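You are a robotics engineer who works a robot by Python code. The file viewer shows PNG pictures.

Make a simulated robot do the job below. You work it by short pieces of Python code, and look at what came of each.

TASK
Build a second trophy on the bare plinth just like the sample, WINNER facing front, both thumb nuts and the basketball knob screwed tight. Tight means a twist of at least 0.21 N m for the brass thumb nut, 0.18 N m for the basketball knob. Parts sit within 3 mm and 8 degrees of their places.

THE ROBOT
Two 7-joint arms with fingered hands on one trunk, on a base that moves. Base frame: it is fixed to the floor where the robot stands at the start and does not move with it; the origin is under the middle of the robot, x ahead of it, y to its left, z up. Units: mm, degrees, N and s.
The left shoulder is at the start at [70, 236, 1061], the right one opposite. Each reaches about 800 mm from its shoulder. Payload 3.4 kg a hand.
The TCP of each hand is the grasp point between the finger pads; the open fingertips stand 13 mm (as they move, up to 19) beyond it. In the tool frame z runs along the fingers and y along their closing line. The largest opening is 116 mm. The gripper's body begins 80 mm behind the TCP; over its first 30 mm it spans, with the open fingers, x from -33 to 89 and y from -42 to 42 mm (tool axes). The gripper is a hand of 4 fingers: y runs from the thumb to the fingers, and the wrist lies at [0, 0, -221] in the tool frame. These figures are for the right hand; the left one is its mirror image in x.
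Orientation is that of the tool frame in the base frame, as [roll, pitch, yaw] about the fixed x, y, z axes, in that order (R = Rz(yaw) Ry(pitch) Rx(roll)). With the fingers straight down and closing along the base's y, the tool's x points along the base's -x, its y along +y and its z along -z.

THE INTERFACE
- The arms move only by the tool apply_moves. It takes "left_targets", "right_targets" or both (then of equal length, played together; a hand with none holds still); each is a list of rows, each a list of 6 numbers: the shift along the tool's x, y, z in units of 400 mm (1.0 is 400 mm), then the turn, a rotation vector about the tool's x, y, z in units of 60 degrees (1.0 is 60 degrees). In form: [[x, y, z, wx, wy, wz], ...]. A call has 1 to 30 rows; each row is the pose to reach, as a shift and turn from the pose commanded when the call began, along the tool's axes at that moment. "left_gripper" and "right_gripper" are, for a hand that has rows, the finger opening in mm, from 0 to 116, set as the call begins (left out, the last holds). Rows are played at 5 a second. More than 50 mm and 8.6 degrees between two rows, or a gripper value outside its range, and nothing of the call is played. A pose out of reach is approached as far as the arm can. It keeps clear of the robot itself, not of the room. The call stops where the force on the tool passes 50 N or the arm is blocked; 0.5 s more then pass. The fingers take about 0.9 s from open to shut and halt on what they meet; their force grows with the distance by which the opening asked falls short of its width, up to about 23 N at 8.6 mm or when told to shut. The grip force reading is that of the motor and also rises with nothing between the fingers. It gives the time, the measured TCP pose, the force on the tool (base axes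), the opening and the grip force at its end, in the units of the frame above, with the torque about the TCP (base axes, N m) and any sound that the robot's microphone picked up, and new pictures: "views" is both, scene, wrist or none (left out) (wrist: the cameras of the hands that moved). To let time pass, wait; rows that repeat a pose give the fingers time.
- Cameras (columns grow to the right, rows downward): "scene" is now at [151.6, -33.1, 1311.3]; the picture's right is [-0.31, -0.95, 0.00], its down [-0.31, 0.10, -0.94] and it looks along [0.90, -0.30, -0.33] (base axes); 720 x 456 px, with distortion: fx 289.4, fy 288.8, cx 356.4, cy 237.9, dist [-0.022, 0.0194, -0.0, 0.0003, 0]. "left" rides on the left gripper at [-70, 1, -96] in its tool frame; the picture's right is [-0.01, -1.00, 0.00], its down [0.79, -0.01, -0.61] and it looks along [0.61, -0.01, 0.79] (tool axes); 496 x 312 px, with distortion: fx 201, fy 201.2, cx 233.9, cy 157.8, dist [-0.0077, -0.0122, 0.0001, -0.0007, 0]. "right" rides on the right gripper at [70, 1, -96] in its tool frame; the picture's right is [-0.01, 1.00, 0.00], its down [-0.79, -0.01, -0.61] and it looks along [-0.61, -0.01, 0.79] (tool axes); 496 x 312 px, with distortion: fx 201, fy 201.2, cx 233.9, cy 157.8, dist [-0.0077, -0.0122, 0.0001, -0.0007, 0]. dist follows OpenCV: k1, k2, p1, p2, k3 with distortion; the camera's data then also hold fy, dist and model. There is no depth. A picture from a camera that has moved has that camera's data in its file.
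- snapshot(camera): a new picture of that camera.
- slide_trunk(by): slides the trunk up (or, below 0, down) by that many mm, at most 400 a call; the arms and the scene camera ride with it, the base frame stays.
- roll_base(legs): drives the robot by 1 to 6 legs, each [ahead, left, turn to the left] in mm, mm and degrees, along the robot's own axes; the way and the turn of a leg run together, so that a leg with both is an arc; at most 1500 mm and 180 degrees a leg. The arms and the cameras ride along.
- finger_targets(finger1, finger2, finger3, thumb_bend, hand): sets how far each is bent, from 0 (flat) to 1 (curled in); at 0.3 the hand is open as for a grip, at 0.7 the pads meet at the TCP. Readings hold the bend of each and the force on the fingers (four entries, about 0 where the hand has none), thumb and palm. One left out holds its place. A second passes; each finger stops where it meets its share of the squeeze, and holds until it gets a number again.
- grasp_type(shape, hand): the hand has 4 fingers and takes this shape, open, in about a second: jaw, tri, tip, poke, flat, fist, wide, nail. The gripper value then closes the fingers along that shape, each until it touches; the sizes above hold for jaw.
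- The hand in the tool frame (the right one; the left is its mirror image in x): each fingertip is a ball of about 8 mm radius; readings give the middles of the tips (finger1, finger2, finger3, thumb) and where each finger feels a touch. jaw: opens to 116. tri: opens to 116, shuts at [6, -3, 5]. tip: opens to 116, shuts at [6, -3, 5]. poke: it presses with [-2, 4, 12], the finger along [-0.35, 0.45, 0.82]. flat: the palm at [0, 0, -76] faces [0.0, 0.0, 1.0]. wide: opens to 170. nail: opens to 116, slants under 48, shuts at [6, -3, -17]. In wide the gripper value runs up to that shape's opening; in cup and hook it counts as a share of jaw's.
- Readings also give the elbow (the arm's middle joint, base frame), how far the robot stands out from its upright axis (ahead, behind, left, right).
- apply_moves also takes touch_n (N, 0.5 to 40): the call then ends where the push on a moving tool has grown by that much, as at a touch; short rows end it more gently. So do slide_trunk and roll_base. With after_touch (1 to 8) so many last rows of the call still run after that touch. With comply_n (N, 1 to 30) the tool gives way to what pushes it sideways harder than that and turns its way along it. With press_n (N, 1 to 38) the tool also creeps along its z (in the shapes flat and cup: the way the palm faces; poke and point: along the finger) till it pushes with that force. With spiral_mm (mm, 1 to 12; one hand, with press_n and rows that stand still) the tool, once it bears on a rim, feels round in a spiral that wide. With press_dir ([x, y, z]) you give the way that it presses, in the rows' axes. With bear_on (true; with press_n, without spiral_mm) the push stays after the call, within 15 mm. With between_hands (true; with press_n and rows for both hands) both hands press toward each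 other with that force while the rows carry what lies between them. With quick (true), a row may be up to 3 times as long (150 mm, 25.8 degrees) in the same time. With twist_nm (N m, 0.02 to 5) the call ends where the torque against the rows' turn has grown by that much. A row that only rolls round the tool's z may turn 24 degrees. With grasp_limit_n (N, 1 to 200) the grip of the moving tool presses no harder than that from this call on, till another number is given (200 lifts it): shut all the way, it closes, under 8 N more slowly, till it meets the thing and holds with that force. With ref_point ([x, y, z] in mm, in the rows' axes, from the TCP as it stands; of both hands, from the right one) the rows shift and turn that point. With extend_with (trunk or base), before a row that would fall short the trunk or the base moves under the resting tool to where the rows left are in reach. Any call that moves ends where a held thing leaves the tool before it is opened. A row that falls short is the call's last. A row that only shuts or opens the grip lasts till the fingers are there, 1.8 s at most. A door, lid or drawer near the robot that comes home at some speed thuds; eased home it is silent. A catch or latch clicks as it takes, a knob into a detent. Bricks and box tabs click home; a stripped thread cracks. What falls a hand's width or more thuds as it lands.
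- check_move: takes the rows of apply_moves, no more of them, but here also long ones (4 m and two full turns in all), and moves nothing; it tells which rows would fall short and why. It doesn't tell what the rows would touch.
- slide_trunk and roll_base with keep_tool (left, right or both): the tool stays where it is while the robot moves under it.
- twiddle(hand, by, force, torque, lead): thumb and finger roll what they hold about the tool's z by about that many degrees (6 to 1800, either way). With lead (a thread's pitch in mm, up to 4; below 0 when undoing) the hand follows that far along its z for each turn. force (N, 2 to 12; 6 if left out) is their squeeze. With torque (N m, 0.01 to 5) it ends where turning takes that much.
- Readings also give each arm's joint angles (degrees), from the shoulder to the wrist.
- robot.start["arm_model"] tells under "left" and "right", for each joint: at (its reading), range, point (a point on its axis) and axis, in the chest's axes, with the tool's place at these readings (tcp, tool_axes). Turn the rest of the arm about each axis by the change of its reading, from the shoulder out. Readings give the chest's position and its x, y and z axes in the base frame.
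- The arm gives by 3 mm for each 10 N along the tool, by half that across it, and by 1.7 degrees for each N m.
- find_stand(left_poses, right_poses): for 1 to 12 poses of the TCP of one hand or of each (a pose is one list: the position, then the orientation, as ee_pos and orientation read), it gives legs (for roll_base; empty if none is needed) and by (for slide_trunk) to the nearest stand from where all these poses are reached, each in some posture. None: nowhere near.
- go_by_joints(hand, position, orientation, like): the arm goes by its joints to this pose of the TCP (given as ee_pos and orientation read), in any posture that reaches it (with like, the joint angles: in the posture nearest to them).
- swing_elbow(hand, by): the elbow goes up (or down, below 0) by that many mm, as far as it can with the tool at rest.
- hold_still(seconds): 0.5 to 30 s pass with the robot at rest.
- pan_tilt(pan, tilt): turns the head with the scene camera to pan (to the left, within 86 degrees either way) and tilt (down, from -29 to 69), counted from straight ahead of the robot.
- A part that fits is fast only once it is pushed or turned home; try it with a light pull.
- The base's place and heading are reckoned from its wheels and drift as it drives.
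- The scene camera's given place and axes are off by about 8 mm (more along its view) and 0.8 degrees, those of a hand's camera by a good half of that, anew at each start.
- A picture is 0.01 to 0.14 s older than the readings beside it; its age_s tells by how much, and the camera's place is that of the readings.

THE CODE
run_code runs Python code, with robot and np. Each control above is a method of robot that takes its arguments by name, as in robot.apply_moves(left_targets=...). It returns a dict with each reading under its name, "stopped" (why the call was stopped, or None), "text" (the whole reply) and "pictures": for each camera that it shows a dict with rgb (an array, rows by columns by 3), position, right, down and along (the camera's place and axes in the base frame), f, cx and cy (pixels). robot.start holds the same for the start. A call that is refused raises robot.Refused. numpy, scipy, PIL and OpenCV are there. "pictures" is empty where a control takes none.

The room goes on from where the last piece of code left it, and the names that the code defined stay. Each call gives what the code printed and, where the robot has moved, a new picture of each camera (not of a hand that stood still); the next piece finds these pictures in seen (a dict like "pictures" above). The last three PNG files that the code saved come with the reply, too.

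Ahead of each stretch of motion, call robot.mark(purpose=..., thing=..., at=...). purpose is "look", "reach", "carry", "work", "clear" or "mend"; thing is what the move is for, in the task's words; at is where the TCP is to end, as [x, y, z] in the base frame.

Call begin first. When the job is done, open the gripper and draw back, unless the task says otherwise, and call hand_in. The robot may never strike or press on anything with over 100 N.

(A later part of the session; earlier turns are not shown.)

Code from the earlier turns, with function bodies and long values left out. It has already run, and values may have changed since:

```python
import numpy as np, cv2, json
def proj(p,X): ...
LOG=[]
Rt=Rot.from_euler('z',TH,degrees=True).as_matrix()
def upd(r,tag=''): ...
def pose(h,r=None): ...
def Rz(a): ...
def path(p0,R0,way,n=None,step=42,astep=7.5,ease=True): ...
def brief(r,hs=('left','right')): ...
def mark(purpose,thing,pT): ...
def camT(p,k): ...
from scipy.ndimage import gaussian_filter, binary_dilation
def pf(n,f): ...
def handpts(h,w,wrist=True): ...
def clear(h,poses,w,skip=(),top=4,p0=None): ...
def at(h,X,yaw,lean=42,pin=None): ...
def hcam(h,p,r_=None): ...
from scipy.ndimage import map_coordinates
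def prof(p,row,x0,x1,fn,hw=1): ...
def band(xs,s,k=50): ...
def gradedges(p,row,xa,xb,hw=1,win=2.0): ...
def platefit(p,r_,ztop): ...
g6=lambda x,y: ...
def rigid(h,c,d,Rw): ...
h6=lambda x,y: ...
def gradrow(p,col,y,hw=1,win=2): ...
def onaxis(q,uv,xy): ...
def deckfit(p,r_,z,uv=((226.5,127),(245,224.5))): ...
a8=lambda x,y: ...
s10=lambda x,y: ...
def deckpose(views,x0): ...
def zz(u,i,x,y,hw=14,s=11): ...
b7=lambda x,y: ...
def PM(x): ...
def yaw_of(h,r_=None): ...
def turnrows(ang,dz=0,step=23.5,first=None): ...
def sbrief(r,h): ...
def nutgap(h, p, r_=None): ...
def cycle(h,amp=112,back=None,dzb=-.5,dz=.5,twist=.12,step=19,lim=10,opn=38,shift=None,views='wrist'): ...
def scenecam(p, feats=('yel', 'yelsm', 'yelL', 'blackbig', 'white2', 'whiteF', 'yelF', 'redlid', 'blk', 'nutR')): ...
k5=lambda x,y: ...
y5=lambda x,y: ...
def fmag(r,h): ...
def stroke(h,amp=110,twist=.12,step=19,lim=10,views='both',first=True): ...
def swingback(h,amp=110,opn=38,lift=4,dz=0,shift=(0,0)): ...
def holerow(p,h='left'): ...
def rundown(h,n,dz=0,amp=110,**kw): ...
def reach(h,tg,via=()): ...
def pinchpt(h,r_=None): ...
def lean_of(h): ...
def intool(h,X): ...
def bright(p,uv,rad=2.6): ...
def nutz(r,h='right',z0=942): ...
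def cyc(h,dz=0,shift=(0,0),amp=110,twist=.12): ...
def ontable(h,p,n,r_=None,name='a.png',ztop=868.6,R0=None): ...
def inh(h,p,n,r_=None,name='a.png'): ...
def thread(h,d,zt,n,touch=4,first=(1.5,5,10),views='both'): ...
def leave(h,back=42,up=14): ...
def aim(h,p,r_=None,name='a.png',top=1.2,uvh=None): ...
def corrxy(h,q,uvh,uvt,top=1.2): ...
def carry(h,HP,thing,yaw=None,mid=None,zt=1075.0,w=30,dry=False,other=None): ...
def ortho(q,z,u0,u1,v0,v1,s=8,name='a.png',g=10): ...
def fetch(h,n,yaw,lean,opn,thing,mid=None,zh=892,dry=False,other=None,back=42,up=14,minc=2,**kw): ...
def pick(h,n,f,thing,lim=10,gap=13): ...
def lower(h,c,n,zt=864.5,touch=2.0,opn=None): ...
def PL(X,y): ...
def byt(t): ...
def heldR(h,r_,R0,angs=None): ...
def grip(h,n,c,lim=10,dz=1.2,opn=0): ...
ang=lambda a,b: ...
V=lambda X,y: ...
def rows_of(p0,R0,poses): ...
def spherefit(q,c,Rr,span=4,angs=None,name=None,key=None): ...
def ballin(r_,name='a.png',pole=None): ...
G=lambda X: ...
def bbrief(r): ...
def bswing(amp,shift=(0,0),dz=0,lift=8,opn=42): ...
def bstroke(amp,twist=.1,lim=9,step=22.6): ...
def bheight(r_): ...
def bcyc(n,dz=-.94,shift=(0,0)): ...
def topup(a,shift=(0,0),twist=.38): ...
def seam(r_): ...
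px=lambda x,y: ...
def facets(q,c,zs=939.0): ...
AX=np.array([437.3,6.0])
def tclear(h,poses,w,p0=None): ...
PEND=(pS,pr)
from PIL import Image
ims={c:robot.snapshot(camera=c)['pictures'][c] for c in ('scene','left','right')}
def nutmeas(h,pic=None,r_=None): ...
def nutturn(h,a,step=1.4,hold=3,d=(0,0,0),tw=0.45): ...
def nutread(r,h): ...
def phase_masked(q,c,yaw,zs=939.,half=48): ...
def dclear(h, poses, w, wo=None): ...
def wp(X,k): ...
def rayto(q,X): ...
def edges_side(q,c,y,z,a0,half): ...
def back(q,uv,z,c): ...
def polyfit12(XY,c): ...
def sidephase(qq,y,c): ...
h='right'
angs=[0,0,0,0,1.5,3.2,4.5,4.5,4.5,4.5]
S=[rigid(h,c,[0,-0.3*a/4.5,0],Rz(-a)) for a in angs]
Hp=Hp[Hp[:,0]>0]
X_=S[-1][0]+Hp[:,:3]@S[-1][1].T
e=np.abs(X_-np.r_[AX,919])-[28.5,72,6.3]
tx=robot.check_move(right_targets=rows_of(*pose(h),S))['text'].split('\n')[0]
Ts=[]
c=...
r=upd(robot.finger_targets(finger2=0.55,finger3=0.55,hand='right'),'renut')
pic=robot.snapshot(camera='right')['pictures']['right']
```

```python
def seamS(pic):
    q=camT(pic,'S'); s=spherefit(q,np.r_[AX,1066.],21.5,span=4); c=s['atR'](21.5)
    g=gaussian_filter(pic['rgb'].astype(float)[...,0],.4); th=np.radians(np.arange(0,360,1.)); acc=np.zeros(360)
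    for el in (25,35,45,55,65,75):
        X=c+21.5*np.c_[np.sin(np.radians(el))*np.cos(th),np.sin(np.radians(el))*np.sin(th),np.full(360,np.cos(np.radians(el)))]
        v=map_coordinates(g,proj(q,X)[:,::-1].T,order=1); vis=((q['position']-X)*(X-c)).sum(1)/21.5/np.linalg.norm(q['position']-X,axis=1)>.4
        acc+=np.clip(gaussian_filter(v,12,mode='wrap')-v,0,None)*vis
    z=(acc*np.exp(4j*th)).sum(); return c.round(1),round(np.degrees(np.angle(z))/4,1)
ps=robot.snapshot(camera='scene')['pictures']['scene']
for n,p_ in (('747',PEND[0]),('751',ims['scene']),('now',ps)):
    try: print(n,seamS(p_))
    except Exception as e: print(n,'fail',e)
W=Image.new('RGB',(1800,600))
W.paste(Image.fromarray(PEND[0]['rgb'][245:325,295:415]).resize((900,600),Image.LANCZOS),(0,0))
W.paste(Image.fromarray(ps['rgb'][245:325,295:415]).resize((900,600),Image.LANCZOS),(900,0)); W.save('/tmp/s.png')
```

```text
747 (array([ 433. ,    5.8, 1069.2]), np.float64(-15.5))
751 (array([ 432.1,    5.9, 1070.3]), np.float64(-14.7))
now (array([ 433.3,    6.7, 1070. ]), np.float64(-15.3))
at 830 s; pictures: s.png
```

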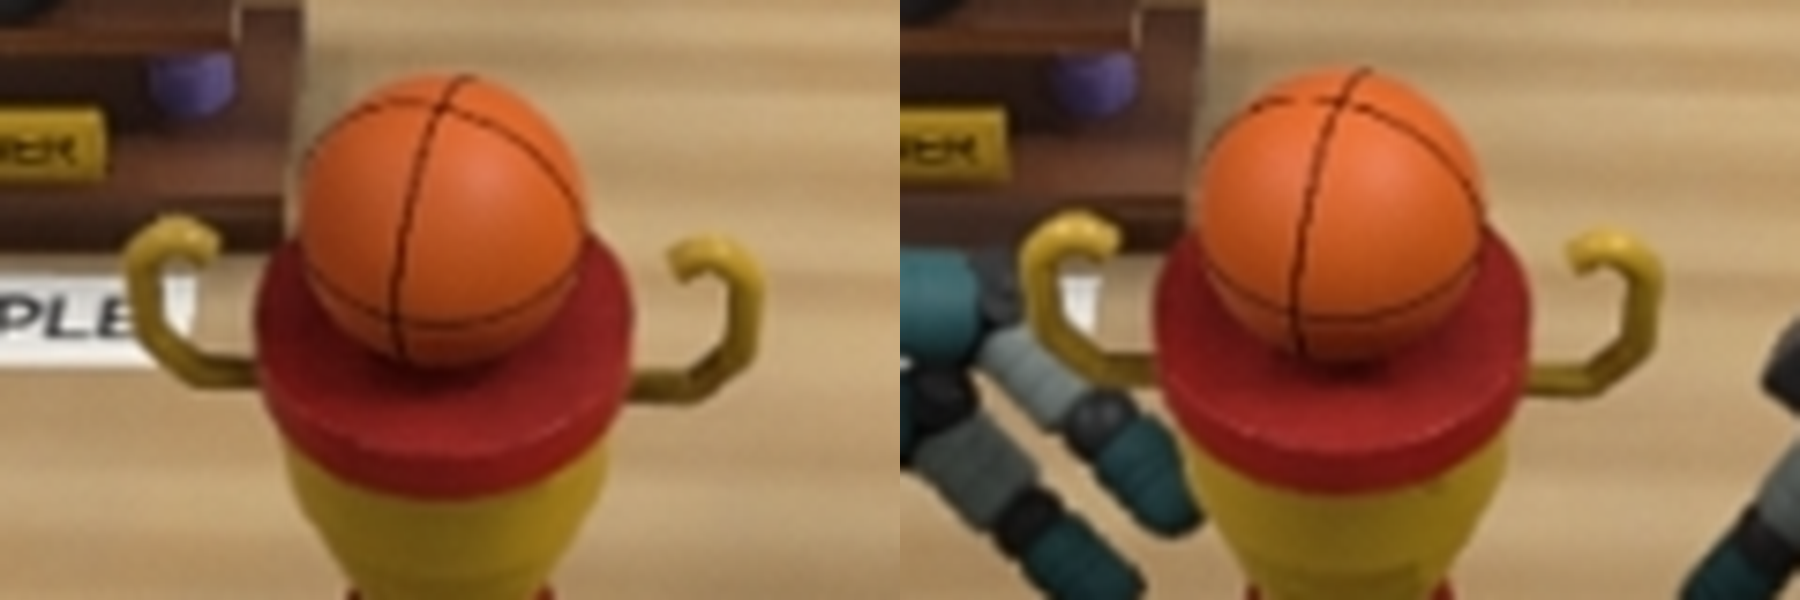

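```python
pr,Rr=pose('right'); yr=yaw_of('right'); fr=Rz(yr)@[1,0,0]; pnr=pinchpt('right')
pl_,Rl=pose('left'); yl=yaw_of('left'); fl=Rz(yl)@[1,0,0]; pnl=pinchpt('left')
SR1=[at('right',pnr+fr*a+[0,0,z],yr+dy,-25) for a,z,dy in ((5,4,0),(16,12,3),(32,22,8))]
SL1=[at('left',pnl-fl*a+[0,0,z],yl+dy,61.7) for a,z,dy in ((5,3,0),(18,9,2),(38,16,5))]
SR2=path(*SR1[-1],[at('right',[425,-175,1010],-88,-25)],n=5)
SL2=path(*SL1[-1],[at('left',[440,190,1000],-90,52)],n=5)
print(tclear('right',SR1,44),tclear('left',SL1,38))
print(tclear('right',SR2,80,SR1[-1]),tclear('left',SL2,80,SL1[-1]))
print(clear('right',SR2,80,(),3,SR1[-1]),clear('left',SL2,80,(),3,SL1[-1]))
tx=robot.check_move(left_targets=rows_of(pl_,Rl,SL1+SL2),right_targets=rows_of(pr,Rr,SR1+SR2))['text'].split('\n'); print([t[:250] for t in tx if 'fingertips' not in t])
```

```text
{'handles': (17.3, 0, [-38.0, 0.0, -90.0]), 'ball': (51.1, 0, [-38.0, 0.0, -90.0]), 'discs': (14.4, 0, [-19.0, 30.0, 5.0])} {'handles': (33.8, 0, [-72.0, 0.0, -100.0]), 'ball': (60.8, 0, [-72.0, 0.0, -100.0]), 'discs': (14.6, 0, [-19.0, 27.0, 5.0])}
{'handles': (50.4, 0, [-38.0, 0.0, -90.0]), 'ball': (79.0, 0, [-38.0, 0.0, -90.0]), 'discs': (62.6, 0, [-19.0, 48.0, 5.0])} {'handles': (59.0, 0, [-19.0, -48.0, 5.0]), 'ball': (87.8, 0, [-19.0, -48.0, 5.0]), 'discs': (58.5, 0, [-19.0, -48.0, 5.0])}
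[('deck', (40.9, 0, [-19.0, 48.0, 5.0])), ('nutR2', (42.5, 0, [-19.0, -48.0, 5.0])), ('stackR', (57.9, 0, [-19.0, -48.0, 5.0]))] [('deck', (35.6, 0, [19.0, -48.0, 5.0])), ('nutL', (40.2, 0, [19.0, -48.0, 5.0])), ('stackL', (52.8, 0, [19.0, -48.0, 5.0]))]
['every row is in reach']
at 830 s; pictures: scene
```

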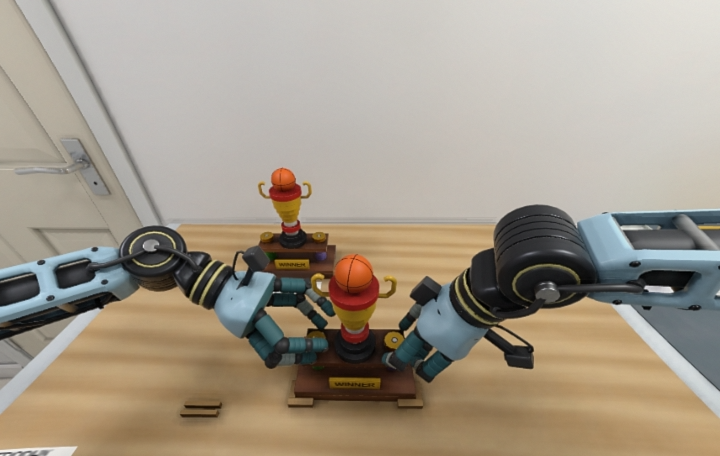

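```python
mark('clear','brass thumb nut',SR2[-1][0])
r=upd(robot.apply_moves(left_targets=rows_of(pl_,Rl,SL1),right_targets=rows_of(pr,Rr,SR1)),'out'); print(r['stopped'],r['left_wrist_force'],r['right_wrist_force'],r['left_finger forces'],r['right_finger forces'])
if not r['stopped']:
    r=upd(robot.apply_moves(left_targets=rows_of(*pose('left'),SL2),right_targets=rows_of(*pose('right'),SR2),left_gripper=80,right_gripper=80,views='both'),'out'); brief(r)
ps=robot.snapshot(camera='scene')['pictures']['scene']
Image.fromarray(ps['rgb'][155:425,230:450]).resize((1100,1350),Image.LANCZOS).save('/tmp/s.png'); print(seamS(ps))
```

```text
None [0.1, 0.1, 0.4] [-0.5, 0.0, 0.1] [0.1, 0.1, 0.0, 0.0, 0.1, 0.0] [0.1, 0.0, 0.0, 0.0, 0.0, 0.0]
t 832.3 stopped: None
  left T [ 438.69  181.31 1018.7 ] z [-0.003, -0.786, -0.618] w 79.3 gf 0.1 F [ 0.29 -0.21 -0.1 ] Tq [ 0.   -0.04  0.02] ff [0.0, 0.0, 0.0, 0.1, 0.0, 0.0]
   tips [[-18.9, 48.3, 4.8], [19.0, 48.4, 5.3], [19.7, -48.1, 5.3], [-19.2, -47.8, 4.5]] q [107.0, 82.5, -92.1, 117.0, -38.7, 71.6, -147.1]
  right T [ 424.73 -195.32 1007.3 ] z [-0.011, 0.422, -0.906] w 79.7 gf 0.1 F [-0.53  0.55  0.4 ] Tq [0.01 0.   0.  ] ff [0.0, 0.1, 0.0, 0.0, 0.0, 0.0]
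   tips [[19.4, 48.5, 4.6], [-18.9, 46.7, 5.0], [-19.0, -47.5, 5.0], [18.9, -47.3, 5.2]] q [134.0, 71.8, -112.0, 119.6, -51.3, 82.7, 45.8]
   ["left joints allow a turn about the tool's z of: [20.0, -320.0]", "right joints allow a turn about the tool's z of: [130.0, -220.0]"]
(array([ 433.7,    6.8, 1069.8]), np.float64(-15.3))
at 832 s; pictures: scene, right, left, s.png
```

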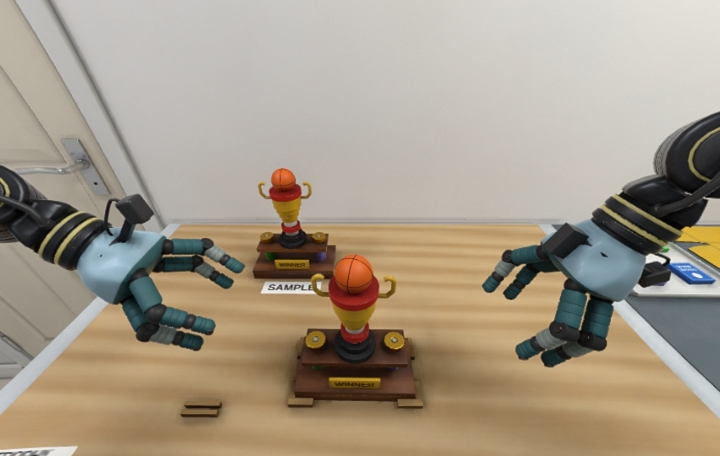

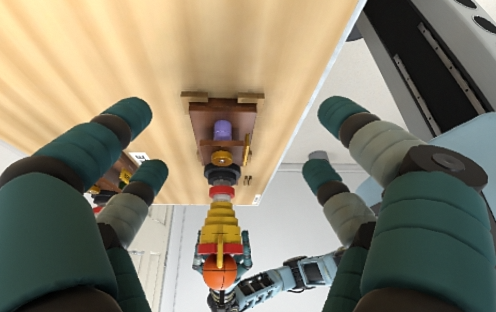

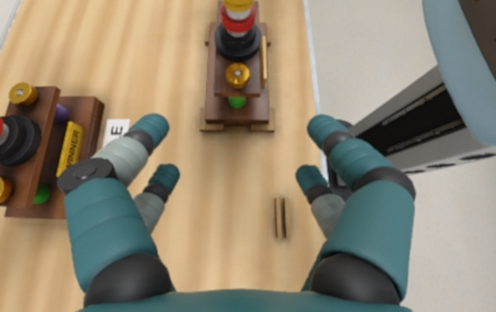

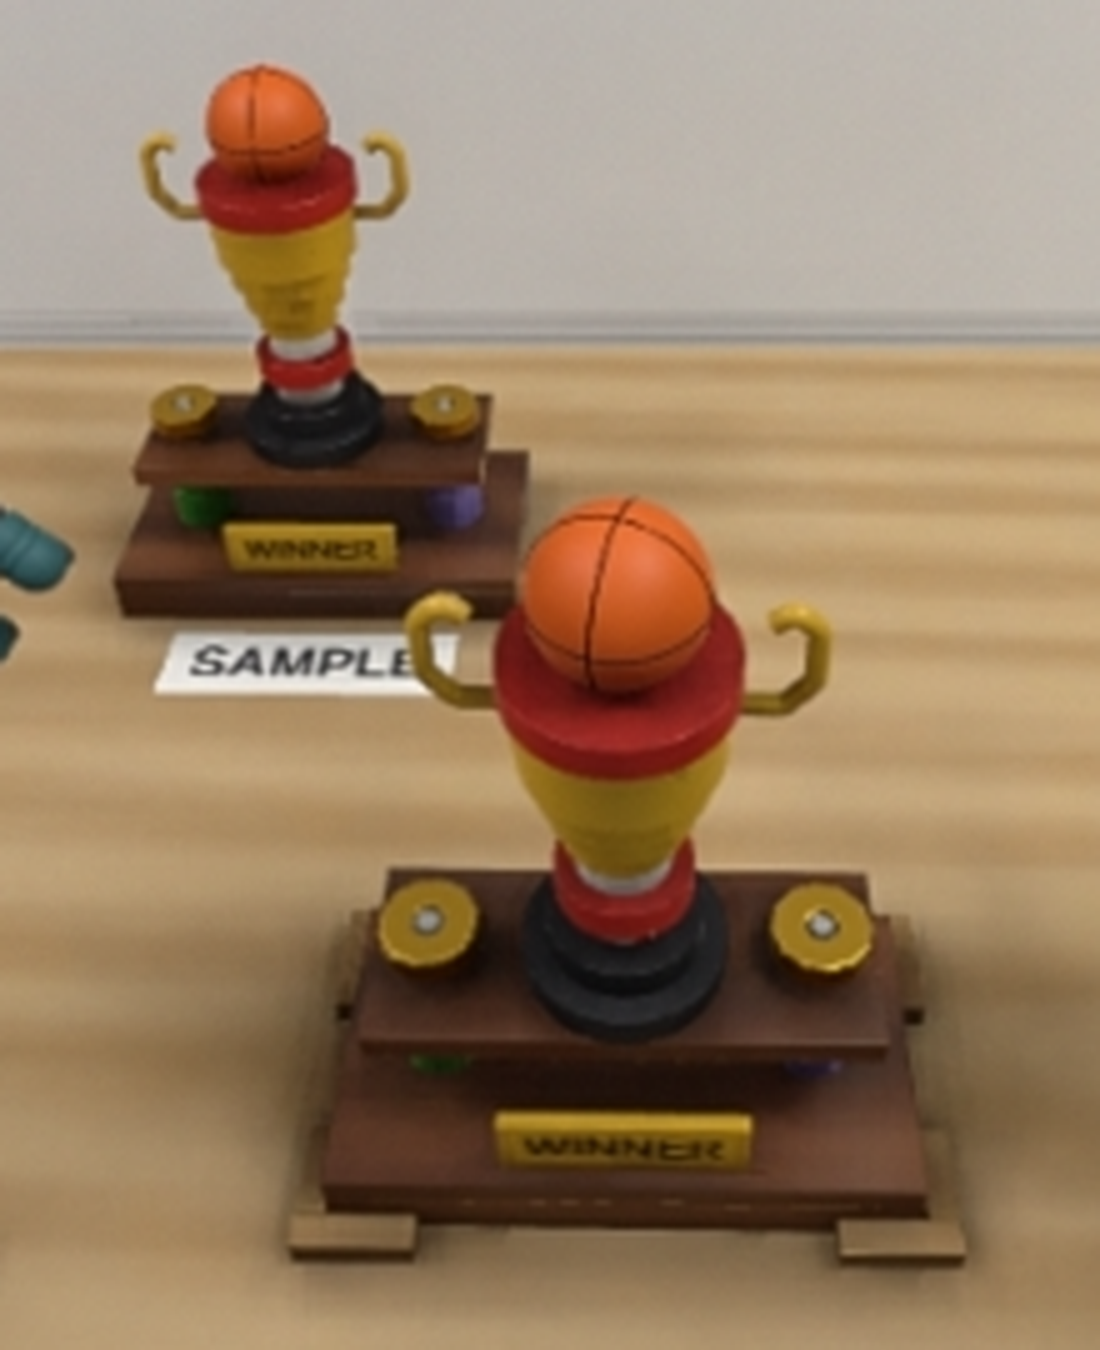

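Request:
hand_in()

```text
Handed in.
```

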